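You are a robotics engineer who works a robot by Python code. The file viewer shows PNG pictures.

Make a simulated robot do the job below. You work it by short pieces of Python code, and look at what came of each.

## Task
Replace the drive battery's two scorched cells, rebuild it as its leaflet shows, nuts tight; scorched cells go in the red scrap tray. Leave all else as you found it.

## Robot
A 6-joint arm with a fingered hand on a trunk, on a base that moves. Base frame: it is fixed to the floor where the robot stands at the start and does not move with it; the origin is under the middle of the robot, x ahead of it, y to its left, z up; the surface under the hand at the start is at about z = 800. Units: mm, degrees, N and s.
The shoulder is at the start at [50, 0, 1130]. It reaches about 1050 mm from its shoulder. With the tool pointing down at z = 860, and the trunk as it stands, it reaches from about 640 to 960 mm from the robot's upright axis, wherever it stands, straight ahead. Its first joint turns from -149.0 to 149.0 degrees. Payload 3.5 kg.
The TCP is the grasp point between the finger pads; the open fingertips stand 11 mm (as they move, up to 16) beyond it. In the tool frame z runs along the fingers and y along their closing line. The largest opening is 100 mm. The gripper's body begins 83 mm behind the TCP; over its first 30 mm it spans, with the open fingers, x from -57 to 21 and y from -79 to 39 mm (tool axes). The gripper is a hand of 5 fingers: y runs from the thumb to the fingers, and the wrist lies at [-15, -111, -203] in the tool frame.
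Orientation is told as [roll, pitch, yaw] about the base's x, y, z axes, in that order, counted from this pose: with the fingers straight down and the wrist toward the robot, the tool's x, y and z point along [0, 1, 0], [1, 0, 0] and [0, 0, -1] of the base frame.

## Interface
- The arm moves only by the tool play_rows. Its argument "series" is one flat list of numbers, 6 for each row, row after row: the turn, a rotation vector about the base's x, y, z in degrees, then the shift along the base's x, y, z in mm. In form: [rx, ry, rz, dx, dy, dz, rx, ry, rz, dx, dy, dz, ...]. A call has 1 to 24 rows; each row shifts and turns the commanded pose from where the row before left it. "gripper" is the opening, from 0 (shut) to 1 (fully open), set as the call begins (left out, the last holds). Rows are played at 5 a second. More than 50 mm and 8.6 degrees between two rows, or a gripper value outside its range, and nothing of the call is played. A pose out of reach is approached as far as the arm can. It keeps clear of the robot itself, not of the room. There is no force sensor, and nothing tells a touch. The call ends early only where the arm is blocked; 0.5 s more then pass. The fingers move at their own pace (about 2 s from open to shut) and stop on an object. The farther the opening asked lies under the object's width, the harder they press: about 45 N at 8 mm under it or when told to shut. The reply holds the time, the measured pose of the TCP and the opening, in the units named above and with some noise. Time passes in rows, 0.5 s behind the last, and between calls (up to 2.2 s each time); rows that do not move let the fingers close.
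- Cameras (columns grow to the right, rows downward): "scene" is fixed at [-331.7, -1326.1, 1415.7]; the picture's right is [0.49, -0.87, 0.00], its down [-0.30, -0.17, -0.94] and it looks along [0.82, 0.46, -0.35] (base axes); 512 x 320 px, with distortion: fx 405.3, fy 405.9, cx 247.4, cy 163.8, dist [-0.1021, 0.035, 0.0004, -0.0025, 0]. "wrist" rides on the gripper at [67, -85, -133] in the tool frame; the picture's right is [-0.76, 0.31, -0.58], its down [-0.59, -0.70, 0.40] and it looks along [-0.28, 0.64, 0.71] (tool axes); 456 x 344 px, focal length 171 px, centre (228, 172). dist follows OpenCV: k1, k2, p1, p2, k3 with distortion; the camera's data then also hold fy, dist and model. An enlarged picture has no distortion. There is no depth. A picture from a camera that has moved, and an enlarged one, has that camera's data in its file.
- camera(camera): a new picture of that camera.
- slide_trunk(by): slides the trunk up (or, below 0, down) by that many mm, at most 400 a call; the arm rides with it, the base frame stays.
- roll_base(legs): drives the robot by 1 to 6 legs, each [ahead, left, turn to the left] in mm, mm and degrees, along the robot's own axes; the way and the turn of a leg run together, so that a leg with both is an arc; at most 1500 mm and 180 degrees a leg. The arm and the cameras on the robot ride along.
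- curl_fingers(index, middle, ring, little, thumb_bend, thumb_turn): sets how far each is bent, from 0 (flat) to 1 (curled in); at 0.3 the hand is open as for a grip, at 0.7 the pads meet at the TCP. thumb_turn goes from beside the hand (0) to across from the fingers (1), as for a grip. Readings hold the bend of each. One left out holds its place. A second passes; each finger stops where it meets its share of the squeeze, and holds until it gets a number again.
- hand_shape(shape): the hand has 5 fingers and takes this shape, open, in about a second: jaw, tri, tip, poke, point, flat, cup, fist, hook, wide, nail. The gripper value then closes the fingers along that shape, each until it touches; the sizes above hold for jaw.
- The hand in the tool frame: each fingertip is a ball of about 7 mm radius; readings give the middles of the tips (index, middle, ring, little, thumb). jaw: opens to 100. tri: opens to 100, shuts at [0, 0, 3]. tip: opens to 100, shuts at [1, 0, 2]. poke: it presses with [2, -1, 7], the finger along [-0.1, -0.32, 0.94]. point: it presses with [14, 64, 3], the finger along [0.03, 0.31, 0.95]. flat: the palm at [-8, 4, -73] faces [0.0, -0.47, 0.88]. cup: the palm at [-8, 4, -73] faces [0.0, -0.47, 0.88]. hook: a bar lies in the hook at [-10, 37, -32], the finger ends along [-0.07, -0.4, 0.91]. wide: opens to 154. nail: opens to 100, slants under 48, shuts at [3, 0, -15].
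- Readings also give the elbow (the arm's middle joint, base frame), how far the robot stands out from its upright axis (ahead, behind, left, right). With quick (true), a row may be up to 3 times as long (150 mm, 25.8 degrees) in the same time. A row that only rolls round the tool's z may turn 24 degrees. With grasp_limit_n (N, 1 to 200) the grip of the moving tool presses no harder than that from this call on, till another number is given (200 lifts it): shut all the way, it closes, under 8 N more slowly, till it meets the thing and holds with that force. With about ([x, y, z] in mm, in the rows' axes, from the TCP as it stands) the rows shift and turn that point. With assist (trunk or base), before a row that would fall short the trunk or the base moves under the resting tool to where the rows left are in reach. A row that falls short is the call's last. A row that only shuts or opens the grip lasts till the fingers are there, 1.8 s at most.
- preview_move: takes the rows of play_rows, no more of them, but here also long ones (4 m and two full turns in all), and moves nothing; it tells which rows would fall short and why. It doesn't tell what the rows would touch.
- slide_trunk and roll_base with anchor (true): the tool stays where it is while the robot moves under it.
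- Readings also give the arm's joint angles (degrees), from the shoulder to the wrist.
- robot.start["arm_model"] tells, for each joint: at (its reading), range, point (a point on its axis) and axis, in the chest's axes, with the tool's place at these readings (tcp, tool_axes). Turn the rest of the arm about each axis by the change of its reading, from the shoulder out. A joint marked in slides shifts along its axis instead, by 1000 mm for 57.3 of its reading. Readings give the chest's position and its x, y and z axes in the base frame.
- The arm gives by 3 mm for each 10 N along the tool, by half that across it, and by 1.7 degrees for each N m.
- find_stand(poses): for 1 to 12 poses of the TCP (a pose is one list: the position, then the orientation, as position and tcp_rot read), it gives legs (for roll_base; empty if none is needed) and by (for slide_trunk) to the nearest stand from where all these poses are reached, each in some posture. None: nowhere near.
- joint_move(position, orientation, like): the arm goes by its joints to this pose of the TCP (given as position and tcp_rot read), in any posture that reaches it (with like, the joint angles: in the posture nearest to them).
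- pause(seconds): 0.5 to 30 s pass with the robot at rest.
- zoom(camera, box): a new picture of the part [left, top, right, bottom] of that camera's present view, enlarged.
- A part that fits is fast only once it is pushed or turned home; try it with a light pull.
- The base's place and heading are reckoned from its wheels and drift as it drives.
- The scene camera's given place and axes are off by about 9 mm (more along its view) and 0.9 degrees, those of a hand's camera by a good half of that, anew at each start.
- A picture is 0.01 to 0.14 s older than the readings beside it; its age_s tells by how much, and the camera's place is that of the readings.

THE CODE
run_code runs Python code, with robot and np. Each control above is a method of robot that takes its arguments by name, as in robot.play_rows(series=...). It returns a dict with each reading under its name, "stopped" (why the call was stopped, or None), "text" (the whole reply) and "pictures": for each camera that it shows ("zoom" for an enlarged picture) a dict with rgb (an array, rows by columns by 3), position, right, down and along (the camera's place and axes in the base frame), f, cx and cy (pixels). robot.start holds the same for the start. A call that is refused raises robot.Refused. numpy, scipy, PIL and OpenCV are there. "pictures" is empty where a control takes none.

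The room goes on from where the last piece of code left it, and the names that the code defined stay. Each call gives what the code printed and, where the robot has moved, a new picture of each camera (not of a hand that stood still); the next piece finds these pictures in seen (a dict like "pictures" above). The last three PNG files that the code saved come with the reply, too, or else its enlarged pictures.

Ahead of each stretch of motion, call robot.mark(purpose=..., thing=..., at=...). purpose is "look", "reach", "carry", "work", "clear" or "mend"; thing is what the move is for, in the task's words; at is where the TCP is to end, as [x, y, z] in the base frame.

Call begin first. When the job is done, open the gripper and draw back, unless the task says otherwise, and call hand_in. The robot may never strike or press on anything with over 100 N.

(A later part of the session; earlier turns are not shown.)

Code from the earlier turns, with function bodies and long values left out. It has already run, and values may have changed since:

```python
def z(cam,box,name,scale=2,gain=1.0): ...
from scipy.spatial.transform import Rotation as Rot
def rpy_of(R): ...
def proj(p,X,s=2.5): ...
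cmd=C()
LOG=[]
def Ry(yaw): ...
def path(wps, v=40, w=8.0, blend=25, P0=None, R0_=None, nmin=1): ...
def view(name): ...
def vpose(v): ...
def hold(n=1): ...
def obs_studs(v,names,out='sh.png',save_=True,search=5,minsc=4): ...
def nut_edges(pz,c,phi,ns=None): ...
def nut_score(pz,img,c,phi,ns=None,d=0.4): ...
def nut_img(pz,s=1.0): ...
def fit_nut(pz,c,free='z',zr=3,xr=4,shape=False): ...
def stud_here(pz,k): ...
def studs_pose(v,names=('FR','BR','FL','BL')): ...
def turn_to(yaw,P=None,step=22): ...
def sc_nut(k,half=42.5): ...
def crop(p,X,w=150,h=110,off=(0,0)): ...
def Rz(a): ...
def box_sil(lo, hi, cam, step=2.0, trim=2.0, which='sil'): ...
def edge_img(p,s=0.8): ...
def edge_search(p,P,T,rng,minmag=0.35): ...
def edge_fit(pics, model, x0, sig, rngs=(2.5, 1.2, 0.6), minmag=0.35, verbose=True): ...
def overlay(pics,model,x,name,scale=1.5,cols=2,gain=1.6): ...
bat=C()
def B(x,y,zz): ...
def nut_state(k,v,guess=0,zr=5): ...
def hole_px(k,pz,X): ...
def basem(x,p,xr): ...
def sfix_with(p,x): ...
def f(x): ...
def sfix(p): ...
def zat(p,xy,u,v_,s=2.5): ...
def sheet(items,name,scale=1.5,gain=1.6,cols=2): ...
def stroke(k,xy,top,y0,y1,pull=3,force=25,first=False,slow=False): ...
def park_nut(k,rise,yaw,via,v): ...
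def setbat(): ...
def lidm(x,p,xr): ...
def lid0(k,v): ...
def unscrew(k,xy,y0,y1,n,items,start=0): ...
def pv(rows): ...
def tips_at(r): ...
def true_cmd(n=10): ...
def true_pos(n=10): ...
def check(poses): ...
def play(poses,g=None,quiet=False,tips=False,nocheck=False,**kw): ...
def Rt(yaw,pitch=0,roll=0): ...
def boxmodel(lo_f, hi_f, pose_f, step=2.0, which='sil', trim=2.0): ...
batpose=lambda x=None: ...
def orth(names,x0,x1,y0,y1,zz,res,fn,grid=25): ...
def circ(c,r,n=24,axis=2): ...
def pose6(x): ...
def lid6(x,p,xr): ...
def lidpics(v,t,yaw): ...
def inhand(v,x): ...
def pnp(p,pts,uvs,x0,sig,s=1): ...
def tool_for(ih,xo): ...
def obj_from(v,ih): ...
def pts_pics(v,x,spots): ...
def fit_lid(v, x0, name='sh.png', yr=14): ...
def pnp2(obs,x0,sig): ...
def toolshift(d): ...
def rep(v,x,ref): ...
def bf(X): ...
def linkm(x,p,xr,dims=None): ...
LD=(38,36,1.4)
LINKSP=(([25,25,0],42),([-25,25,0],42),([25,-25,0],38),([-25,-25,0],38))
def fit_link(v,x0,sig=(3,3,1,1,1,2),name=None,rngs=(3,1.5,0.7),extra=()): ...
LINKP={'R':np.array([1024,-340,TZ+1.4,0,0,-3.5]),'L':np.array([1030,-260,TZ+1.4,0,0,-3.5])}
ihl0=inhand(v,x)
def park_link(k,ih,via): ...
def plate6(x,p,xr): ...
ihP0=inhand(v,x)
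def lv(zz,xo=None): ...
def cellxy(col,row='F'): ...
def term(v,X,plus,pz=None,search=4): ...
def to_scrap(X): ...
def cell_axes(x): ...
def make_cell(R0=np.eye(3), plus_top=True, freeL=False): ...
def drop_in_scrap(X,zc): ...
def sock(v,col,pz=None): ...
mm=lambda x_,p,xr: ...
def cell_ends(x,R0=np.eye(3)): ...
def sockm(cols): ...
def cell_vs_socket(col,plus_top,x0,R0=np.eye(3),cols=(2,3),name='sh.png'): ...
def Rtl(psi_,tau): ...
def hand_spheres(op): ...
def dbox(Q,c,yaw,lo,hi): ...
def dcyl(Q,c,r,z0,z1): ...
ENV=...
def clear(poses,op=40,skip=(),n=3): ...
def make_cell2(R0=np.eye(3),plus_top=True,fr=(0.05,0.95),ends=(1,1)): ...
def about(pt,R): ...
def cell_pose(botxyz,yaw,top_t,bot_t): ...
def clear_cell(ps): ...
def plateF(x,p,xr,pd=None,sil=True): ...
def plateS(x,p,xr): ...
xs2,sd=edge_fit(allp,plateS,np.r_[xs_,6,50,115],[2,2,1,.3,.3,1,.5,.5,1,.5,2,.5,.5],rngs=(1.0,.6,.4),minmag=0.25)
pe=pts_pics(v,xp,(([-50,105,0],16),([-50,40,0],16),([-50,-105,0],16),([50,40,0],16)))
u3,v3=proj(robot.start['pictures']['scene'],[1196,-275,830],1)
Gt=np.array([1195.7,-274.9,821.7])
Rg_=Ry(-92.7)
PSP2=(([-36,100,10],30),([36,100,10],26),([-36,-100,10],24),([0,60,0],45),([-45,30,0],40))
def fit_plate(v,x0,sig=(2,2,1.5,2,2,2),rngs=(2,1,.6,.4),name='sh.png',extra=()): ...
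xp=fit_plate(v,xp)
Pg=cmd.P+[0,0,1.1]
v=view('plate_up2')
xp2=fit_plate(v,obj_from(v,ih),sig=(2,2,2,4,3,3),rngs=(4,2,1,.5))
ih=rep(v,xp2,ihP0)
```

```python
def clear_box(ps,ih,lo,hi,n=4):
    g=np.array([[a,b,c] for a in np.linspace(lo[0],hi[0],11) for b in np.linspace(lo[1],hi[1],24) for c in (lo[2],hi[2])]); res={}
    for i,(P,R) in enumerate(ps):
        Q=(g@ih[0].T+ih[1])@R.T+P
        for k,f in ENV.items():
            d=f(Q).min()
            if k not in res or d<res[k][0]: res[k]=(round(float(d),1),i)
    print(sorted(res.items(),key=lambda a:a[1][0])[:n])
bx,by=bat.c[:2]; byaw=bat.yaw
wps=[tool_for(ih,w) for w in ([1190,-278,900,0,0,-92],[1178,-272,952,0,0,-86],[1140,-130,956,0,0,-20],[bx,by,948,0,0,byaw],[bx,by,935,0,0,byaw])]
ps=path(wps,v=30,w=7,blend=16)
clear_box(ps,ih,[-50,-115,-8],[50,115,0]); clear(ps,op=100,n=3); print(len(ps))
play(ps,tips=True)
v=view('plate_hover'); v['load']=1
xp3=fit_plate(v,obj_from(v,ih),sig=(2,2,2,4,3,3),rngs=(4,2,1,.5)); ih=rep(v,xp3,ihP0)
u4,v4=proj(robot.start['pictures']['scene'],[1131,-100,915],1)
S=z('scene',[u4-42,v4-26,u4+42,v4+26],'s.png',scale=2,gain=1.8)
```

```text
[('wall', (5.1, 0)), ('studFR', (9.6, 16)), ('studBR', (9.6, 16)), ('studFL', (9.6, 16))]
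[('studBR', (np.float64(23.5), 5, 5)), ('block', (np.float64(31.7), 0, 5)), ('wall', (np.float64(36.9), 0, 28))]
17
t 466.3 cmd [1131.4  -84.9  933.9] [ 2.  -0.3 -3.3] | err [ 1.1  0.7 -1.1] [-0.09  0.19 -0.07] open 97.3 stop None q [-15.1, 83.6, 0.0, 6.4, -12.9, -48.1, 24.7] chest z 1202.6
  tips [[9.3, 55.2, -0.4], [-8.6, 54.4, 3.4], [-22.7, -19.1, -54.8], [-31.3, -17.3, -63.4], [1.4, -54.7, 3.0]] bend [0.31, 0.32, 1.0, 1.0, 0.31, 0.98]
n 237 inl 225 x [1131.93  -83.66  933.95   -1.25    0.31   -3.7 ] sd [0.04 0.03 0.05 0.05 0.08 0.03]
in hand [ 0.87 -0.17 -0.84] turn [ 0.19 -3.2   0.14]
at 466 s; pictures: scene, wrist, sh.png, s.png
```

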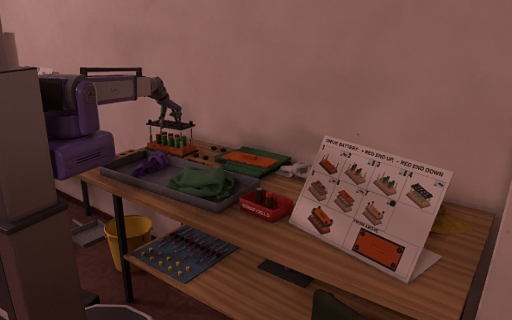

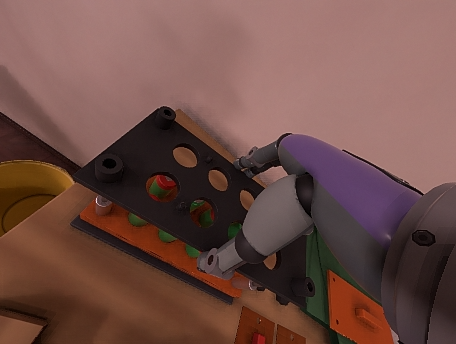

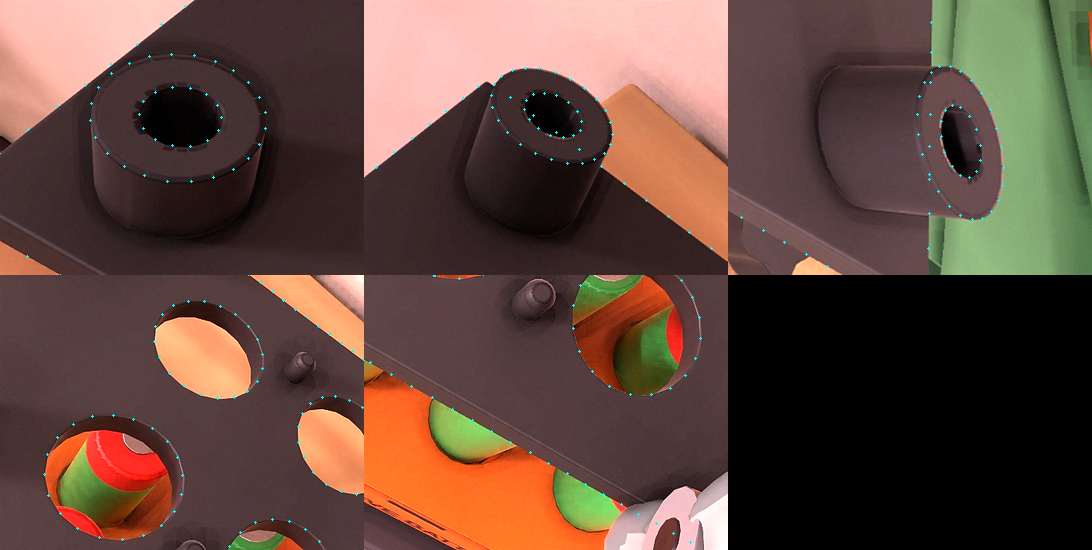

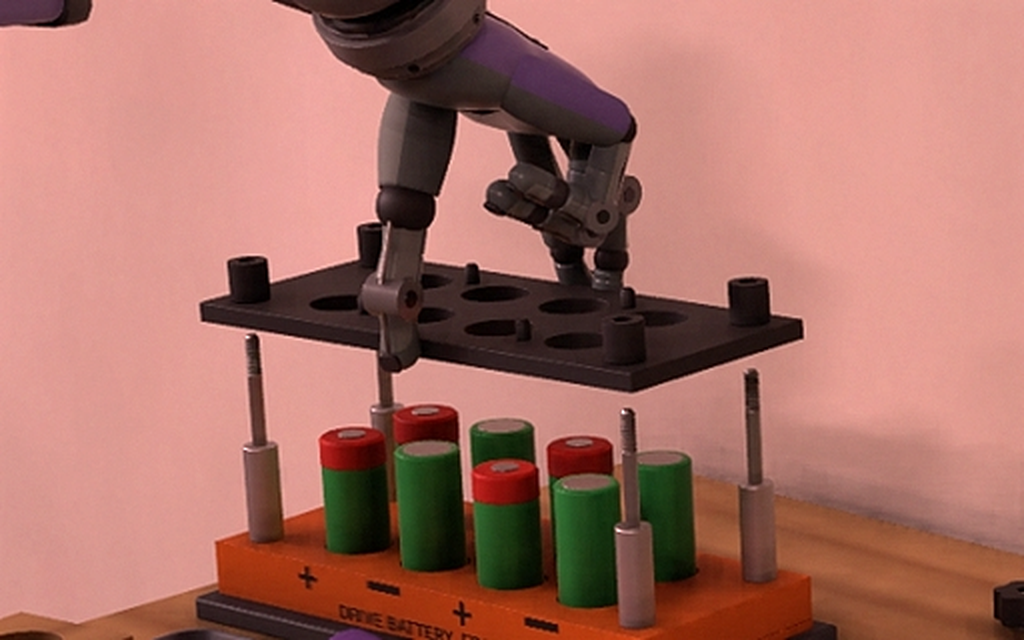

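```python
def occl(Pw,cam,xo,lo,hi):
    # True where the segment cam->P crosses the box (pose xo)
    R,t=pose6(xo); a=R.T@(cam-t); d=(Pw-t)@R-a
    with np.errstate(divide='ignore',invalid='ignore'):
        t1=(np.array(lo)-a)/d; t2=(np.array(hi)-a)/d
    tn=np.minimum(t1,t2).max(1); tf=np.maximum(t1,t2).min(1); return (tn<tf)&(tn<0.999)&(tf>0)
def cyl_sil(c,r,z0,z1,cam,n):
    d=cam[:2]-c; D=np.linalg.norm(d); ph=np.arctan2(d[1],d[0]); al=np.arccos(r/D); P=[]
    for sg in(1,-1):
        for zz_ in np.linspace(z0,z1,n): P.append([c[0]+r*np.cos(ph+sg*al),c[1]+r*np.sin(ph+sg*al),zz_])
    return np.array(P),np.tile([0,0,1.],(len(P),1))
def line(a,b,step=4):
    a=np.array(a,float);b=np.array(b,float);n=int(np.linalg.norm(b-a)/step); f=(np.arange(n)+.5)/n
    return a+np.outer(f,b-a),np.tile((b-a)/np.linalg.norm(b-a),(n,1))
def make_bat(cover=None,studs=True,block=True,th=8,zs=918):
    # x: centre, z of the block's top, tilts, yaw
    def m(x,p,xr):
        R,t=pose6(xr); cam=R.T@(p['position']-t); L=[]
        if block:
            L+=[line([-50,-115,0],[-50,115,0]),line([-50,115,0],[50,115,0]),line([-50,-115,0],[50,-115,0])]
        for sx in(-36,36):
            for sy in(-100,100):
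                c=np.array([sx,sy],float); L.append(cyl_sil(c,6.5,3,37,cam,14))
                if studs: L.append(cyl_sil(c,2.6,44,zs-832-4,cam,14))
        P=np.concatenate([l[0] for l in L]); T=np.concatenate([l[1] for l in L])
        if cover is not None:
            k=~occl(P@R.T+t,p['position'],cover,[-52,-117,-th-1],[52,117,1]); P=P[k];T=T[k]
        R,t=pose6(x); return P@R.T+t,T@R.T
    return m
XB0=np.r_[bat.c[:2],832,0,0,bat.yaw]
def fit_bat(v,cover,x0=None,name='sh2.png',th=8):
    x0=XB0 if x0 is None else x0
    pics=pts_pics(v,x0,(([-40,103,10],30),([-40,-103,10],30),([-50,40,0],50),([-50,-40,0],50))); m=make_bat(cover,th=th)
    x,sd=edge_fit(pics,m,x0,[2,2,.5,.15,.15,.4],rngs=(2,1,.6),minmag=0.25)
    if name: overlay(pics,m,x,name,scale=1.0,cols=2,gain=2.0)
    return x
xb_=fit_bat(v,xp3)
Sf=sfix(S); mB=make_bat(xp3)
xbs,_=edge_fit([Sf],mB,XB0,[2,2,2,.3,.3,.3],rngs=(2,1,.6),minmag=0.25)
xps,_=edge_fit([Sf],plateF,xp3,[2,2,2,1,1,1],rngs=(2,1,.6),minmag=0.25)
overlay([Sf],lambda x,p,xr:(np.r_[mB(xbs,p,xbs)[0],plateF(xps,p,xps)[0]],None),None,'s.png',scale=2.5,gain=2.0)
```

```text
n 152 inl 100 x [1131.04  -83.56  831.94    0.23   -0.32   -3.64] sd [0.05 0.08 0.24 0.12 0.12 0.03]
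n 272 inl 119 x [1129.35  -85.38  833.02   -0.05    0.2    -3.35] sd [0.72 0.62 0.3  0.03 0.09 0.04]
n 449 inl 254 x [1130.4   -85.31  935.43   -1.39    0.05   -3.58] sd [1.05 0.9  0.35 0.02 0.03 0.07]
at 466 s; pictures: sh2.png, s.png
```

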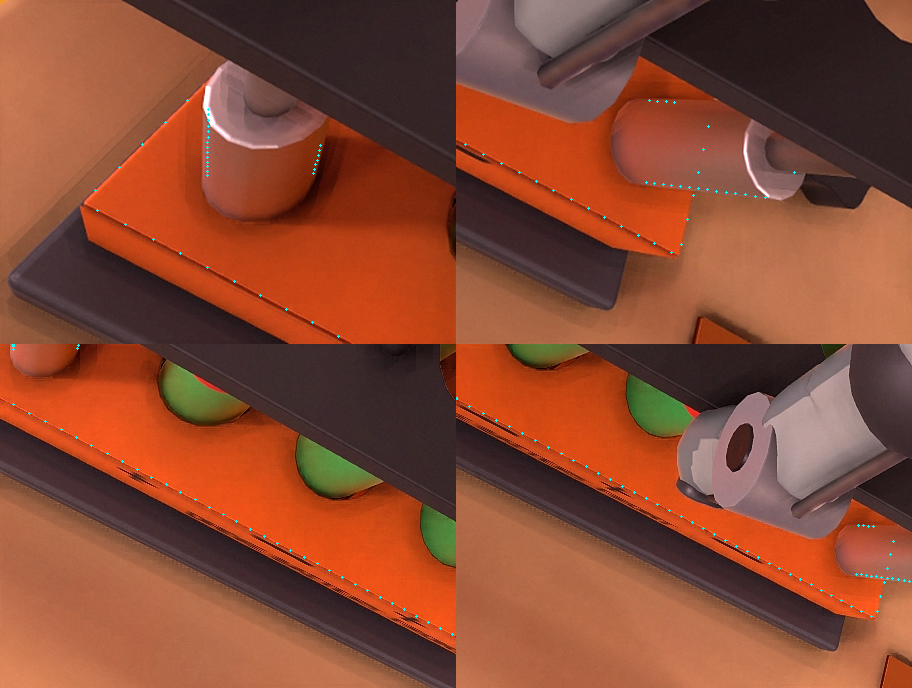

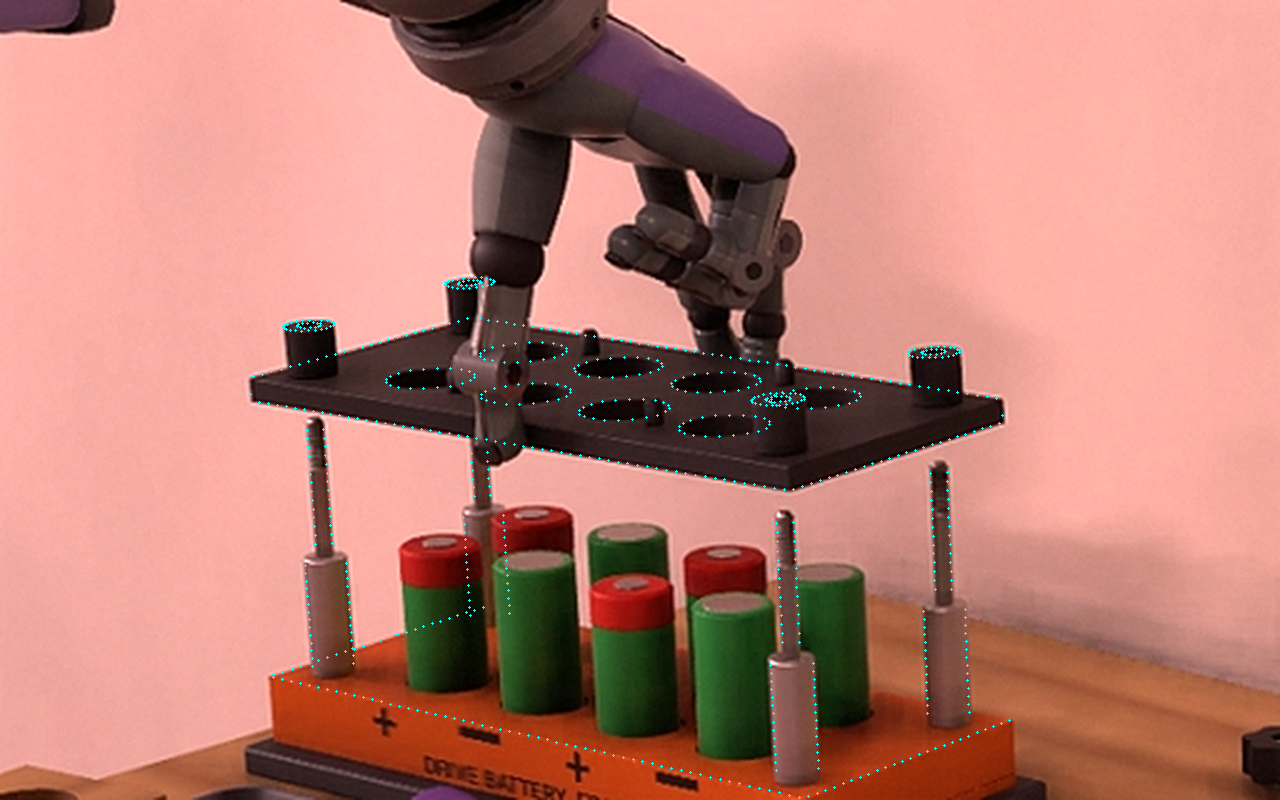

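```python
def move_obj(v,ih,xo_target):
    # commanded pose that brings the held thing to the target, keeping the present offset between command and measured pose
    P_,R_=vpose(v); Pt,Rt_=tool_for(ih,xo_target); return cmd.P+(Pt-P_),(Rt_@R_.T)@cmd.R
def measure_plate(x0,th=8):
    v=view('plate_m'); v['load']=1
    x=fit_plate(v,x0,sig=(2,2,2,3,2,2),rngs=(3,1.5,.8,.5),name=None); ih=rep(v,x,ihP0)
    xb=fit_bat(v,x,name=None)
    S=z('scene',[u4-42,v4-26,u4+42,v4+26],'s.png',scale=2,gain=1.8); Sf=sfix(S); mB=make_bat(x)
    xs,_=edge_fit([Sf],mB,XB0,[2,2,2,.3,.3,.3],rngs=(2,1,.6),minmag=0.25,verbose=False)
    xq,_=edge_fit([Sf],plateF,x,[2,2,2,1,1,1],rngs=(2,1,.6),minmag=0.25,verbose=False)
    def off(x,xb):
        R,t=pose6(x); Rb,tb=pose6(xb); a=t+R@[0,0,-8]; return Rb.T@(a-tb), Rot.from_matrix(Rb.T@R).as_euler('xyz',degrees=True)
    o,a=off(x,xb); o2,a2=off(xq,xs); lat=Rz(-bat.yaw)@[0.647,-0.762,0]
    print('wrist: plate bottom vs battery',o,a,'lateral',round(o@lat,2),'| scene lateral',round(o2@lat,2),o2,a2)
    return v,x,ih,xb
T_=move_obj(v,ih,[1130.8,-83.7,928.8,0.2,0.0,-3.62])
play([((cmd.P+T_[0])/2+[0,0,-1],T_[1]),T_])
v,xp4,ih,xb_=measure_plate(np.array([1130.8,-83.7,928.8,0,0.0,-3.62]))
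```

```text
t 467.0 cmd [1130.3  -84.9  928.7] [ 3.4 -0.6 -3.3] | err [ 1.2 -0.6  0.6] [-0.04  0.12 -0.04] open 97.3 stop None q [-14.7, 82.9, 0.0, 6.2, -11.3, -46.6, 24.3] chest z 1202.6
n 242 inl 228 x [1130.22  -84.72  930.12    0.26   -0.08   -3.66] sd [0.04 0.03 0.05 0.05 0.08 0.03]
in hand [ 0.86 -0.15 -0.81] turn [ 0.19 -3.21  0.12]
n 140 inl 102 x [1130.81  -84.25  832.54   -0.11   -0.18   -3.64] sd [0.05 0.08 0.23 0.12 0.13 0.03]
wrist: plate bottom vs battery [-0.27 -0.63 89.58] [ 0.37  0.1  -0.02] lateral 0.27 | scene lateral -0.32 [-1.27 -0.77 90.03] [ 0.11 -0.39 -0.24]
at 467 s; pictures: scene, wrist, s.png
```

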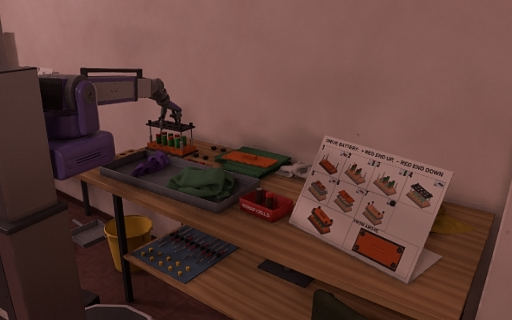

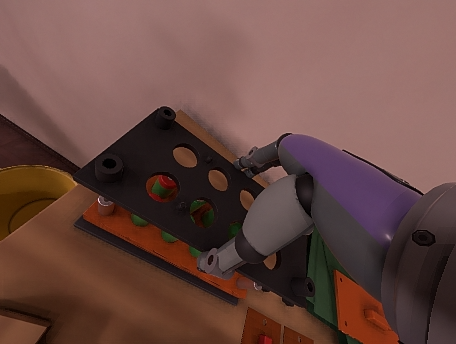

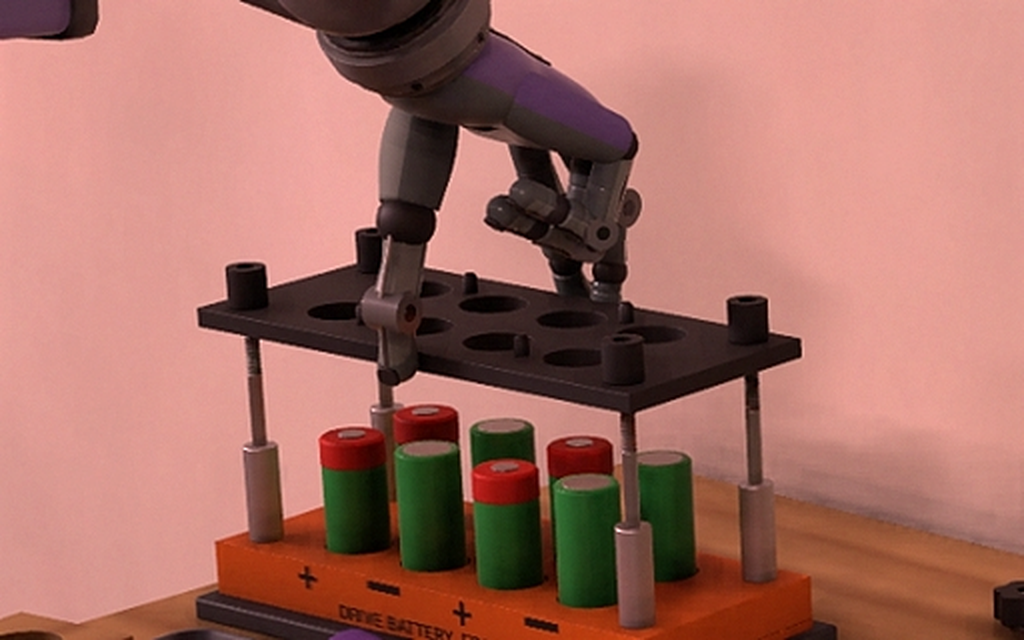

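```python
play([(cmd.P+[0.6,0.5,d],cmd.R) for d in (-2,-4.3,-6.6)],tips=True)
v,xp5,ih,xb_=measure_plate(xp4+[0.5,0.5,-6.6,0,0,0])
```

```text
t 467.9 cmd [1130.9  -84.4  922.1] [ 3.4 -0.6 -3.3] | err [ 0.2  1.5 -0.2] [-0.04  0.12 -0.04] open 97.3 stop None q [-14.8, 82.3, 0.0, 6.3, -11.5, -46.0, 24.6] chest z 1202.6
  tips [[9.3, 55.2, -0.4], [-8.6, 54.4, 3.4], [-22.7, -19.1, -54.8], [-31.3, -17.3, -63.4], [1.4, -54.7, 3.0]] bend [0.31, 0.32, 1.0, 1.0, 0.31, 0.98]
n 238 inl 223 x [1130.51  -82.61  922.65    0.26   -0.05   -3.59] sd [0.04 0.03 0.05 0.05 0.07 0.03]
in hand [ 0.82 -0.15 -0.82] turn [ 0.19 -3.24  0.1 ]
n 132 inl 93 x [1131.    -83.21  831.98   -0.01   -0.19   -3.59] sd [0.05 0.1  0.23 0.13 0.13 0.03]
wrist: plate bottom vs battery [-0.25  0.6  82.67] [ 0.26  0.14 -0.01] lateral -0.6 | scene lateral -1.07 [-1.5   0.04 83.37] [ 0.08 -0.44 -0.31]
at 468 s; pictures: scene, wrist, s.png
```

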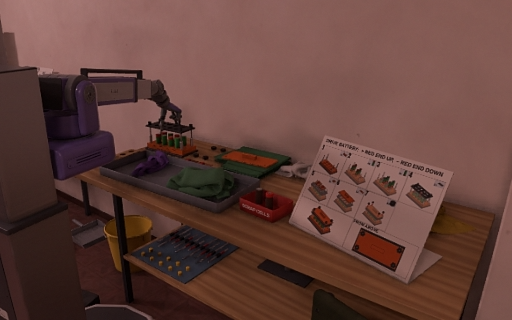

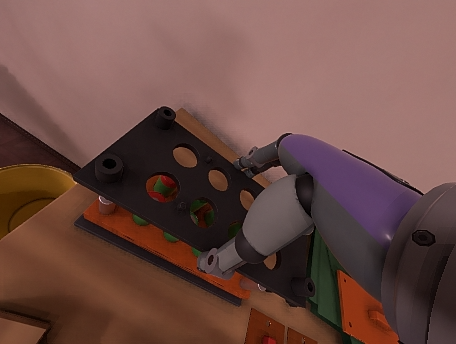

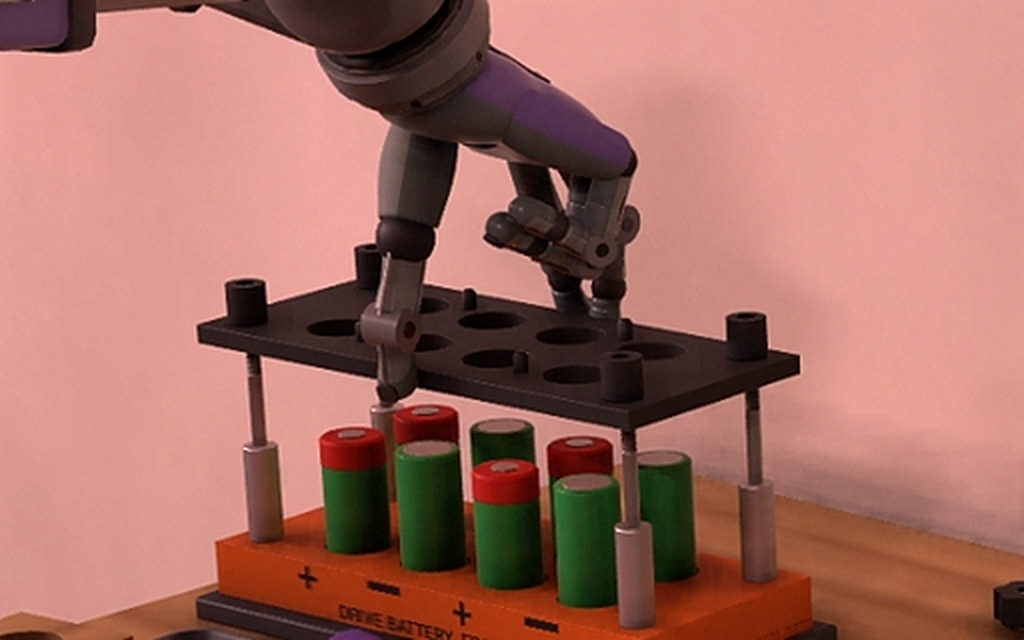

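```python
play([(cmd.P+[0.6,-0.4,d],cmd.R) for d in (-3,-8,-14,-20,-26,-30,-32)],tips=True)
v,xp6,ih,xb_=measure_plate(xp5+[0.4,-0.4,-32,0,0,0])
```

```text
t 469.6 cmd [1131.5  -84.8  890.1] [ 3.4 -0.6 -3.3] | err [-0.8 -0.3 -0.1] [-0.04  0.12 -0.04] open 97.3 stop None q [-14.7, 79.4, 0.0, 6.6, -12.0, -43.1, 25.3] chest z 1202.6
  tips [[9.3, 55.2, -0.4], [-8.6, 54.4, 3.4], [-22.7, -19.1, -54.8], [-31.3, -17.3, -63.4], [1.4, -54.7, 3.0]] bend [0.31, 0.32, 1.0, 1.0, 0.31, 0.98]
n 235 inl 220 x [1130.44  -84.36  892.11    0.07   -0.09   -3.61] sd [0.04 0.03 0.05 0.05 0.08 0.03]
in hand [ 0.86 -0.12 -0.79] turn [ 0.18 -3.46  0.11]
n 93 inl 87 x [1130.94  -84.09  831.71    0.06   -0.05   -3.56] sd [0.05 0.14 0.23 0.14 0.15 0.04]
wrist: plate bottom vs battery [-0.43 -0.24 52.4 ] [ 0.01 -0.04 -0.05] lateral -0.12 | scene lateral -0.08 [-0.26 -0.14 52.4 ] [-0.05 -0.61 -0.29]
at 470 s; pictures: scene, wrist, s.png
```

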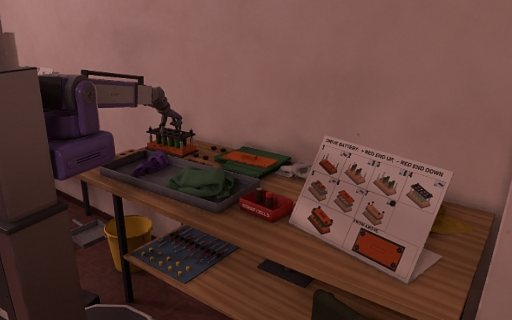

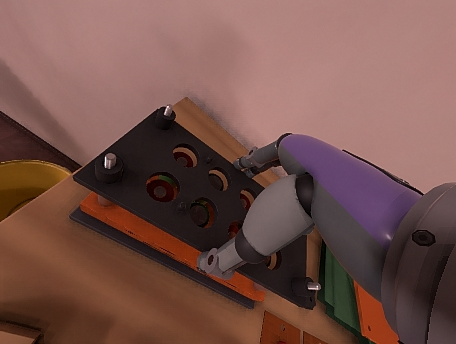

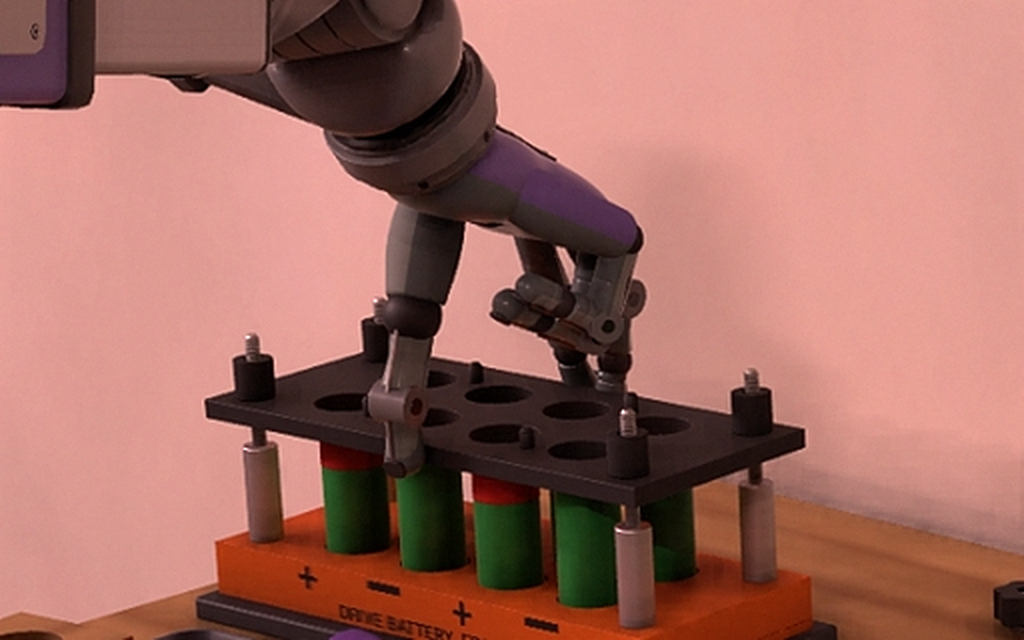

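```python
play([(cmd.P+[0.4,0.1,d],cmd.R) for d in (-3,-5.5,-8,-10.5,-12.7)],tips=True)
v,xp7,ih,xb_=measure_plate(xp6+[0.3,0,-12,0,0,0])
```

```text
t 470.8 cmd [1131.9  -84.7  877.4] [ 3.4 -0.6 -3.3] | err [0.3 1.  0.7] [-0.04  0.22 -0.04] open 97.3 stop None q [-14.7, 78.2, 0.0, 6.8, -12.2, -42.0, 25.6] chest z 1202.7
  tips [[9.3, 55.2, -0.4], [-8.6, 54.4, 3.4], [-22.7, -19.1, -54.8], [-31.3, -17.3, -63.4], [1.4, -54.7, 3.0]] bend [0.31, 0.32, 1.0, 1.0, 0.31, 0.98]
n 227 inl 212 x [1131.83  -83.51  879.11    0.27    0.13   -3.64] sd [0.04 0.03 0.05 0.05 0.08 0.03]
in hand [ 0.92 -0.15 -0.98] turn [ 0.34 -3.29  0.15]
n 72 inl 62 x [1131.63  -83.45  831.4     0.06   -0.04   -3.57] sd [0.07 0.18 0.27 0.14 0.15 0.04]
wrist: plate bottom vs battery [ 0.22  0.04 39.71] [ 0.2   0.18 -0.08] lateral 0.12 | scene lateral 0.15 [ 3.38  3.03 38.17] [ 0.15 -0.6   0.13]
at 471 s; pictures: scene, wrist, s.png
```

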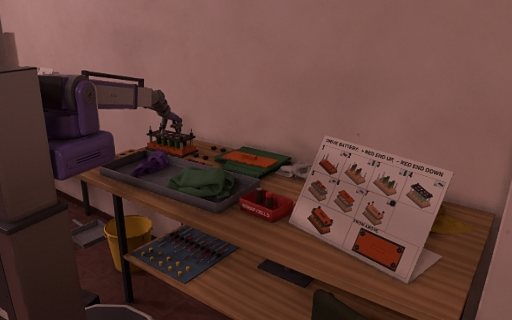

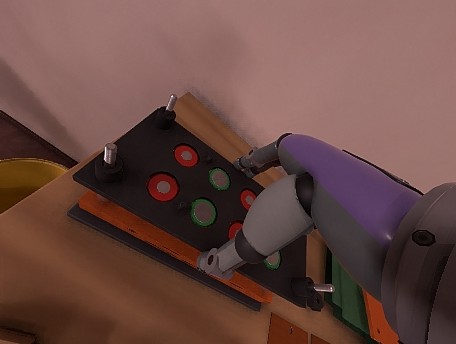

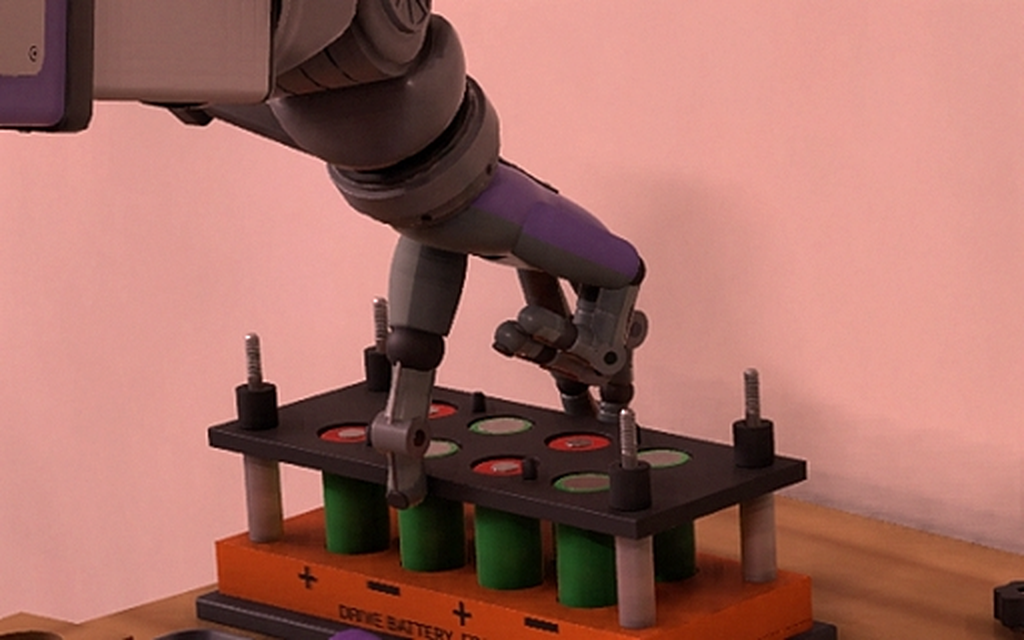

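```python
ENV['plate']=lambda Q:dbox(Q,bat.c,bat.yaw,[-50,-115,872],[50,115,880.5])
robot.mark(purpose='clear',thing='black plate',at=(cmd.P+[0,0,45]).tolist())
r=robot.curl_fingers(index=.25,middle=.27,thumb_bend=.24); cmd.r=r
for i,(P,R,r_) in enumerate(LOG):
    if r_.get('shape')=='tip' and 300<r_['time_s']<350: print(i,r_['time_s'],P.round(1),rpy_of(R).round(1),r_['opening'],[r_['fingertips'][j] for j in (0,4)])
XL=LINKP['Lat'].copy(); XL[2:5]=[802.4,0,0]
GL=tool_for(ihl0,XL); print(GL[0],rpy_of(GL[1]))
P0=cmd.P.copy(); R0_c=cmd.R.copy()
ps=[(P0+[0,0,6],R0_c),(P0+[0,0,24],R0_c)]
ps+=path([(P0+[-6,-8,68],Ry(-12)),([1040,-205,950],Ry(-62)),(GL[0]+[2,0,85],Ry(-90)),(GL[0]+[0,0,62],GL[1])],P0=ps[-1][0],R0_=R0_c,v=40,w=8.2,blend=20)
clear(ps,op=106,n=5); print(len(ps),check(ps))
```

```text
91 300.7 [1115.2 -117.6  926.6] [ -2.1  -8.4 -79.5] 60.5 [[0.7, 36.1, 3.9], [0.3, -42.0, 2.8]]
92 301.9 [1115.2 -117.6  936.6] [ -2.1  -8.4 -79.5] 59.0 [[0.7, 36.1, 3.9], [0.3, -42.0, 2.8]]
93 304.7 [1028.9 -324.   867.1] [ -1.1   1.  -91.8] 59.6 [[-0.6, 37.3, 4.3], [0.9, -41.6, 3.1]]
94 306.0 [1027.3 -323.1  819.2] [ -1.6   1.5 -91.6] 62.4 [[-2.6, 38.4, 2.8], [0.8, -41.6, 2.4]]
95 307.5 [1027.3 -323.1  884.2] [ -1.6   1.5 -91.6] 61.4 [[-1.5, 37.1, 3.0], [0.8, -41.6, 2.4]]
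96 310.6 [1128.1 -523.5  848. ] [ -5.4   5.1 -93.1] 61.4 [[-2.2, 37.9, 3.3], [0.8, -41.6, 2.4]]
97 312.6 [1128.1 -523.5  888. ] [  0.   0. -93.] 89.8 [[0.4, 50.4, 1.0], [0.8, -51.8, 2.7]]
98 315.7 [1128.8 -126.1  940. ] [ 0.   0.  -3.5] 48.1 [[0.4, 31.3, 4.2], [-0.3, -32.7, 2.9]]
99 318.8 [1128.5 -126.   892.8] [  0.    0.  -93.5] 25.8 [[0.4, 19.8, 4.6], [-0.5, -22.9, 2.8]]
100 320.0 [1128.5 -126.   892.8] [  0.    0.  -93.5] 16.9 [[0.0, 15.4, 3.2], [0.1, -14.0, 2.9]]
101 322.4 [1128.5 -126.   912.8] [  0.    0.  -93.5] 8.7 [[0.7, 12.7, 3.6], [0.3, -11.0, 2.0]]
102 325.4 [1023.9 -338.4  828.9] [  0.4  -1.4 -94.3] 7.8 [[0.7, 12.7, 3.6], [-0.3, -12.5, 3.6]]
103 326.4 [1023.8 -338.7  814.9] [ -0.1  -0.2 -93.3] 7.8 [[0.7, 12.7, 3.6], [-0.3, -12.5, 3.6]]
104 328.7 [1023.8 -338.7  839.9] [ -0.1  -0.2 -93.3] 33.1 [[-0.3, 20.9, 3.1], [-0.4, -22.6, 2.5]]
105 331.9 [1133.6  -41.9  892.8] [  0.    0.  -93.5] 33.9 [[-0.3, 20.9, 3.1], [-0.4, -22.6, 2.5]]
106 334.5 [1133.6  -41.9  892.8] [  0.    0.  -93.5] 16.6 [[0.9, 15.4, 3.1], [0.2, -8.8, 2.0]]
107 336.0 [1133.6  -41.9  912.8] [  0.    0.  -93.5] 16.5 [[0.9, 15.4, 3.1], [-0.1, -9.7, 3.2]]
108 339.1 [1028.9 -256.2  828.7] [  1.1  -0.3 -94.5] 7.0 [[0.5, 13.6, 2.8], [0.0, -10.1, 2.7]]
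109 340.2 [1028.8 -256.7  813.9] [  1.3   0.4 -94.7] 7.0 [[0.5, 13.6, 2.8], [1.8, -10.1, 2.9]]
110 342.3 [1028.8 -256.7  838.9] [  1.3   0.4 -94.7] 26.7 [[0.0, 21.0, 4.1], [-0.2, -22.6, 2.9]]
111 345.6 [1131.3  -84.1  920. ] [ 0.   0.  -3.5] 98.8 [[0.1, 54.2, 0.0], [-0.4, -58.0, 2.7]]
[1028.25 -257.5   814.99] [ -0.11  -0.22 -95.06]
[('plate', (np.float64(0.3), 0, 5)), ('cell3B', (np.float64(20.5), 0, 12)), ('cell3F', (np.float64(21.6), 0, 5)), ('cell2F', (np.float64(22.2), 0, 5)), ('cell2B', (np.float64(23.8), 0, 0))]
15 True
at 472 s; pictures: scene, wrist
```

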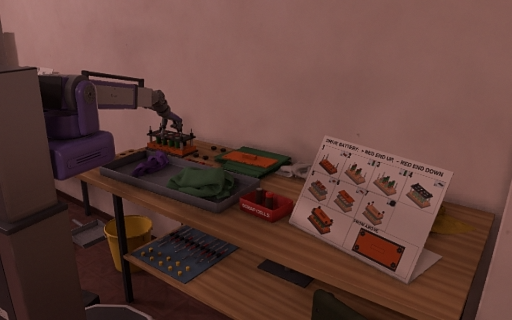

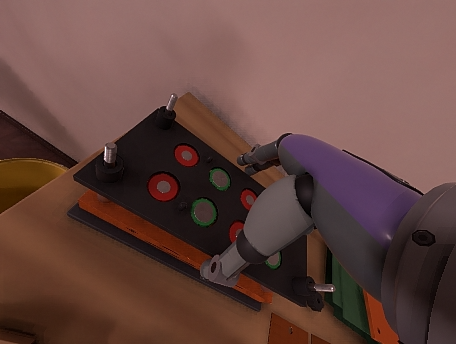

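```python
play(ps[:2],quiet=True) if False else None
robot.mark(purpose='reach',thing='left link',at=[1028.8,-259,814])
play(ps)
r=robot.hand_shape(shape='tip'); cmd.r=r
play(path([(np.array([1028.6,-259.0,840]),Ry(-95.2))],v=14),g=0.28,tips=True)
v=view('linkL_again'); xl=fit_link(v,LINKP['Lat'],sig=(3,3,1,.2,.2,3),name='sh2.png',rngs=(2,1,0.7))
pl=pts_pics(v,xl,(([30,0,0],18),([-30,0,0],18),([0,0,8],28),([0,0,0],55)))
overlay(pl,linkm,xl,'sh.png',scale=1.2,cols=2,gain=1.8); print(LD)
```

```text
t 475.7 cmd [1028.2 -257.5  877. ] [ -0.1  -0.2 -95.1] | err [-0.4 -0.5 -0.2] [-0.11 -0.31 -0.04] open 107.4 stop None q [-10.8, 78.1, 0.0, 6.6, -35.7, -89.6, 109.9] chest z 1202.6
t 477.9 cmd [1028.6 -259.   840. ] [  0.    0.  -95.2] | err [ 0.2 -0.6  0.4] [ 0.22  0.18 -0.2 ] open 51.2 stop None q [-10.4, 74.9, 0.0, 7.1, -35.3, -87.2, 111.5] chest z 1202.6
  tips [[0.4, 26.8, 4.0], [-9.0, -11.7, -31.9], [-24.0, -16.9, -41.5], [-33.6, -16.1, -48.5], [-0.1, -30.3, 3.0]] bend [0.53, 0.91, 0.94, 0.96, 0.47, 1.0]
n 214 inl 210 x [1028.81 -259.72  800.75    0.51   -0.02   -5.23] sd [0.06 0.08 0.19 0.13 0.11 0.06]
(38, 36, 1.4)
at 478 s; pictures: scene, wrist, sh2.png, sh.png
```

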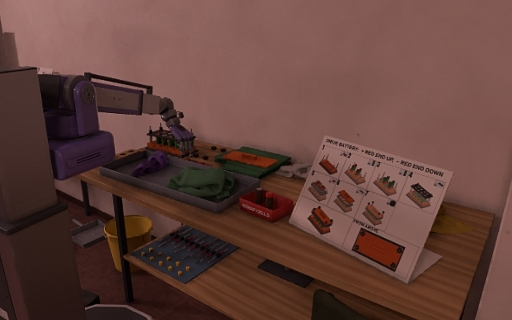

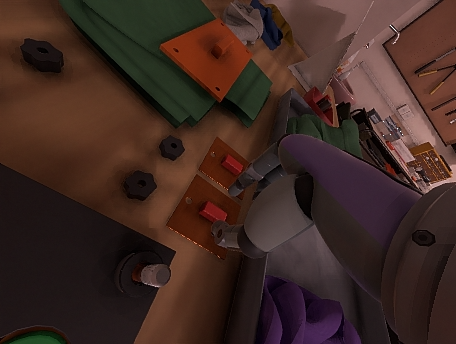

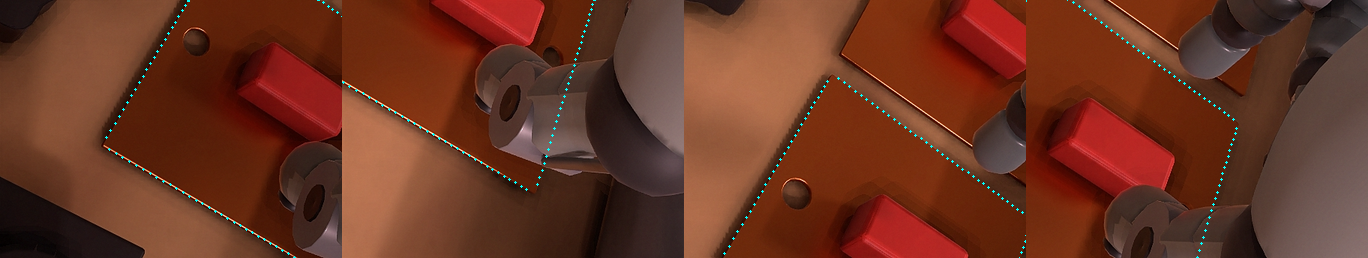

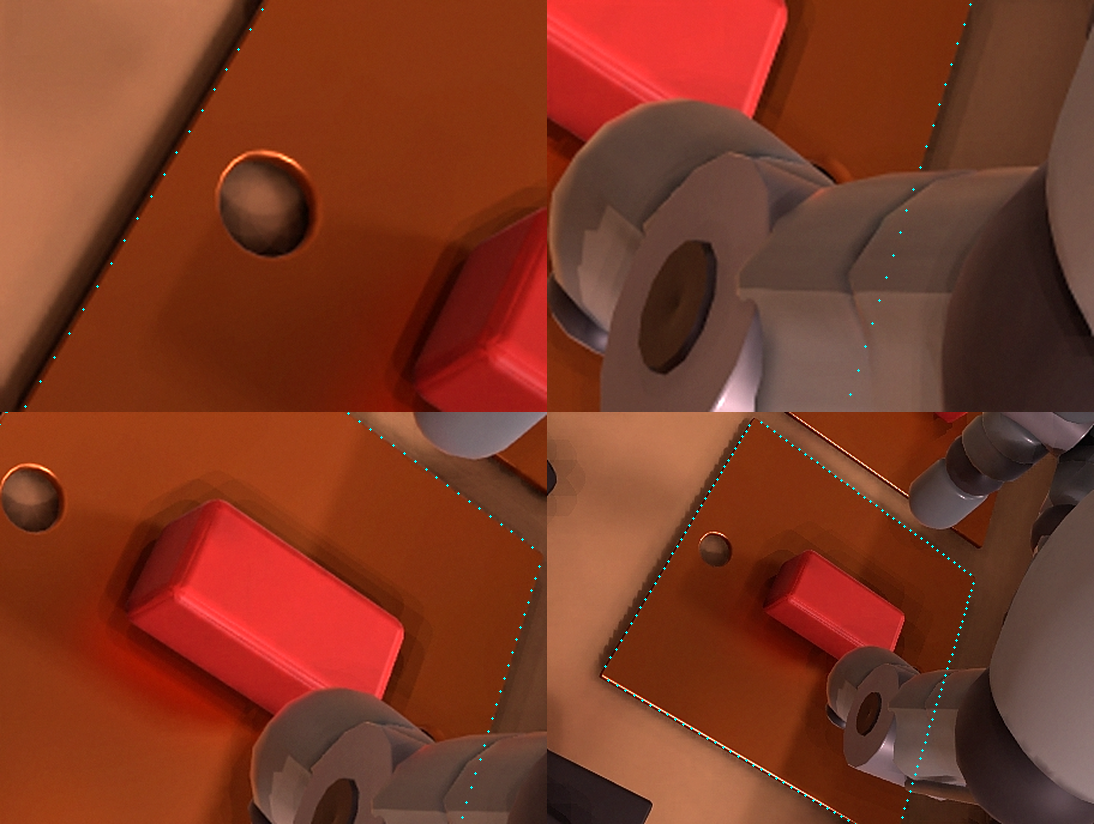

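```python
LK=dict(hx=38,hy=36,px=30,pr=3.7,a=15,b=7,h=13,th=1.5)
def linkF(x,p,xr,d=None):
    d=d or LK; R,t=pose6(xr); cam=R.T@(p['position']-t); L=[]
    P,T=box_sil([-38,-36,-1.5],[38,36,0],cam,step=2.5); L.append((P*[d['hx']/38,d['hy']/36,d['th']/1.5],T))
    for sx in(-1,1): L.append(circ([sx*d['px'],0,0],d['pr'],16))
    P,T=box_sil([-15,-7,0],[15,7,13],cam,step=1.5); L.append((P*[d['a']/15,d['b']/7,d['h']/13],T))
    P=np.concatenate([l[0] for l in L]); T=np.concatenate([l[1] for l in L]); R,t=pose6(x); return P@R.T+t,T@R.T
def linkS(x,p,xr): return linkF(x[:6],p,xr[:6],dict(zip(['hx','hy','px','pr','a','b','h','th'],x[6:])))
x0=np.r_[xl[:2],802.3,0,0,xl[5],38,36,30,3.7,15,7,13,1.5]
pl2=pts_pics(v,xl,LINKSP)+pl[:1]+pl[2:3]
xs_,sd=edge_fit(pl2,linkS,x0,[2,2,.15,.1,.1,2,1,1,1,1,1,1,2,.1],rngs=(2,1.2,.7,.5),minmag=0.25)
overlay(pl2,linkS,xs_,'sh.png',scale=0.9,cols=3,gain=1.8)
```

```text
n 516 inl 500 x [1029.51 -258.97  802.29    0.08    0.     -5.14   37.64   35.52   30.17
    3.86   14.38    6.3    13.27    1.5 ] sd [0.07 0.07 0.15 0.09 0.08 0.06 0.05 0.05 0.06 0.04 0.04 0.03 0.1  0.1 ]
at 478 s; pictures: sh.png
```

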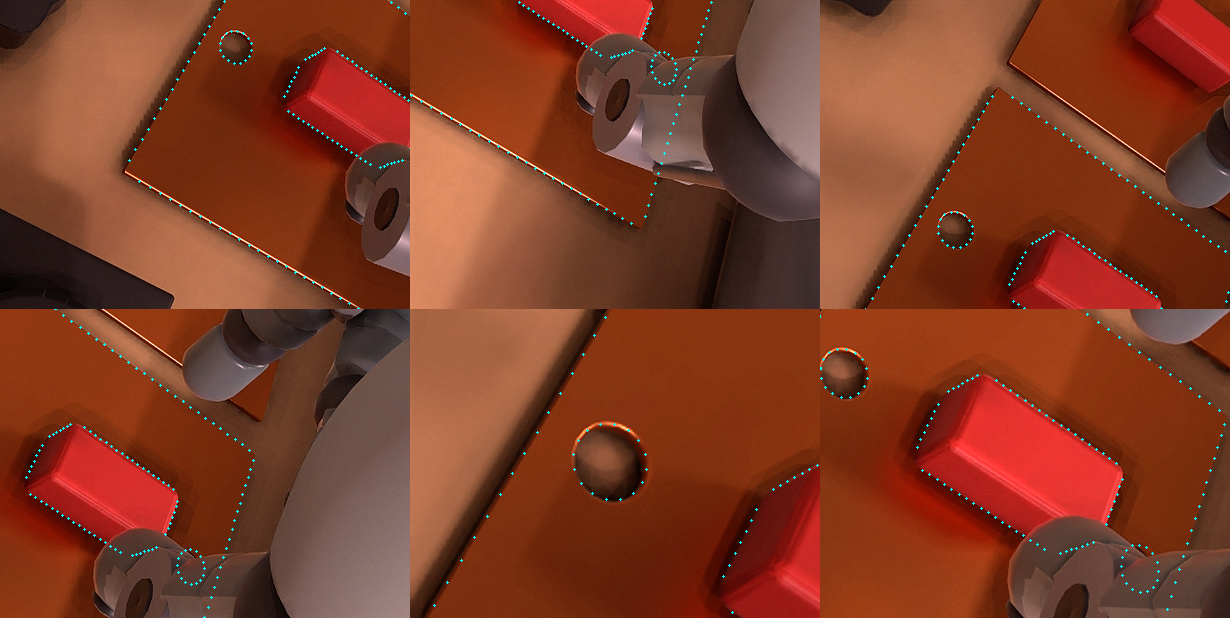

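```python
LK=dict(zip(['hx','hy','px','pr','a','b','h','th'],xs_[6:])); LK['px']=30.0; xl=xs_[:6].copy()
LSP2=(([25,22,0],30),([-22,25,0],34),([25,-22,0],30),([-20,-25,0],32),([30,0,0],16),([0,0,8],28))
def fit_link2(v,x0,sig=(2,2,1,2,2,3),rngs=(2.5,1.2,.7,.5),name='sh.png'):
    pics=pts_pics(v,x0,LSP2); x,sd=edge_fit(pics,linkF,x0,sig,rngs=rngs,minmag=0.25)
    if name: overlay(pics,linkF,x,name,scale=0.8,cols=3,gain=1.8)
    return x
ihl=(ihl0[0].copy(),np.array([0.3,0.3,12.2])); ihl=(Ry(-90).T,ihl[1])
def grab_link(v,xl,thing,to):
    Pt,Rt_=tool_for(ihl,np.r_[xl[:3],0,0,xl[5]]); off=cmd.P-vpose(v)[0]; Pt=Pt+off*[1,1,0]
    play([(Pt+[0,0,d],Rt_) for d in (13,4,0)],quiet=True)
    play(hold(3),g=0,grasp_limit_n=10,tips=True)
    robot.mark(purpose='carry',thing=thing,at=to)
    play([(Pt+[0,0,d],Rt_) for d in (3,10,22)],tips=True)
    v=view('link_up'); v['load']=1
    x=fit_link2(v,obj_from(v,ihl),sig=(2,3,1.5,3,4,4),rngs=(3,1.5,.7,.5)); return v,x,rep(v,x,ihl)
v,xl2,ih=grab_link(v,xl,'left link onto its pegs',B(0,42,894).tolist())
```

```text
t 481.8 cmd [1029.1 -257.9  814.5] [  0.    0.  -95.1] | err [-1.7 -0.6  1.1] [ 0.22  0.18 -0.26] open 10.4 stop None q [-10.5, 72.5, 0.0, 7.5, -35.3, -85.3, 112.9] chest z 1202.6
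  tips [[1.4, 13.8, 2.8], [-7.8, -16.2, -44.6], [-22.8, -20.3, -52.4], [-30.9, -17.5, -61.4], [-0.6, -9.5, 1.5]] bend [0.64, 0.99, 1.0, 1.0, 0.67, 1.0]
t 482.8 cmd [1029.1 -257.9  836.5] [  0.    0.  -95.1] | err [-0.5  0.8 -0.5] [ 0.22  0.18 -0.26] open 10.2 stop None q [-10.6, 74.4, 0.0, 7.2, -35.2, -86.9, 111.9] chest z 1202.6
  tips [[1.4, 13.8, 2.8], [-7.9, -15.7, -49.0], [-23.2, -19.8, -54.3], [-30.9, -17.3, -62.8], [-0.4, -10.0, 2.1]] bend [0.64, 1.0, 1.0, 1.0, 0.67, 1.0]
n 329 inl 284 x [1029.11 -260.22  822.92   -0.42    0.57   -4.28] sd [0.08 0.09 0.15 0.13 0.2  0.11]
in hand [ 1.11  2.82 13.  ] turn [-0.61 -0.3  -1.11]
at 483 s; pictures: scene, wrist, sh.png
```

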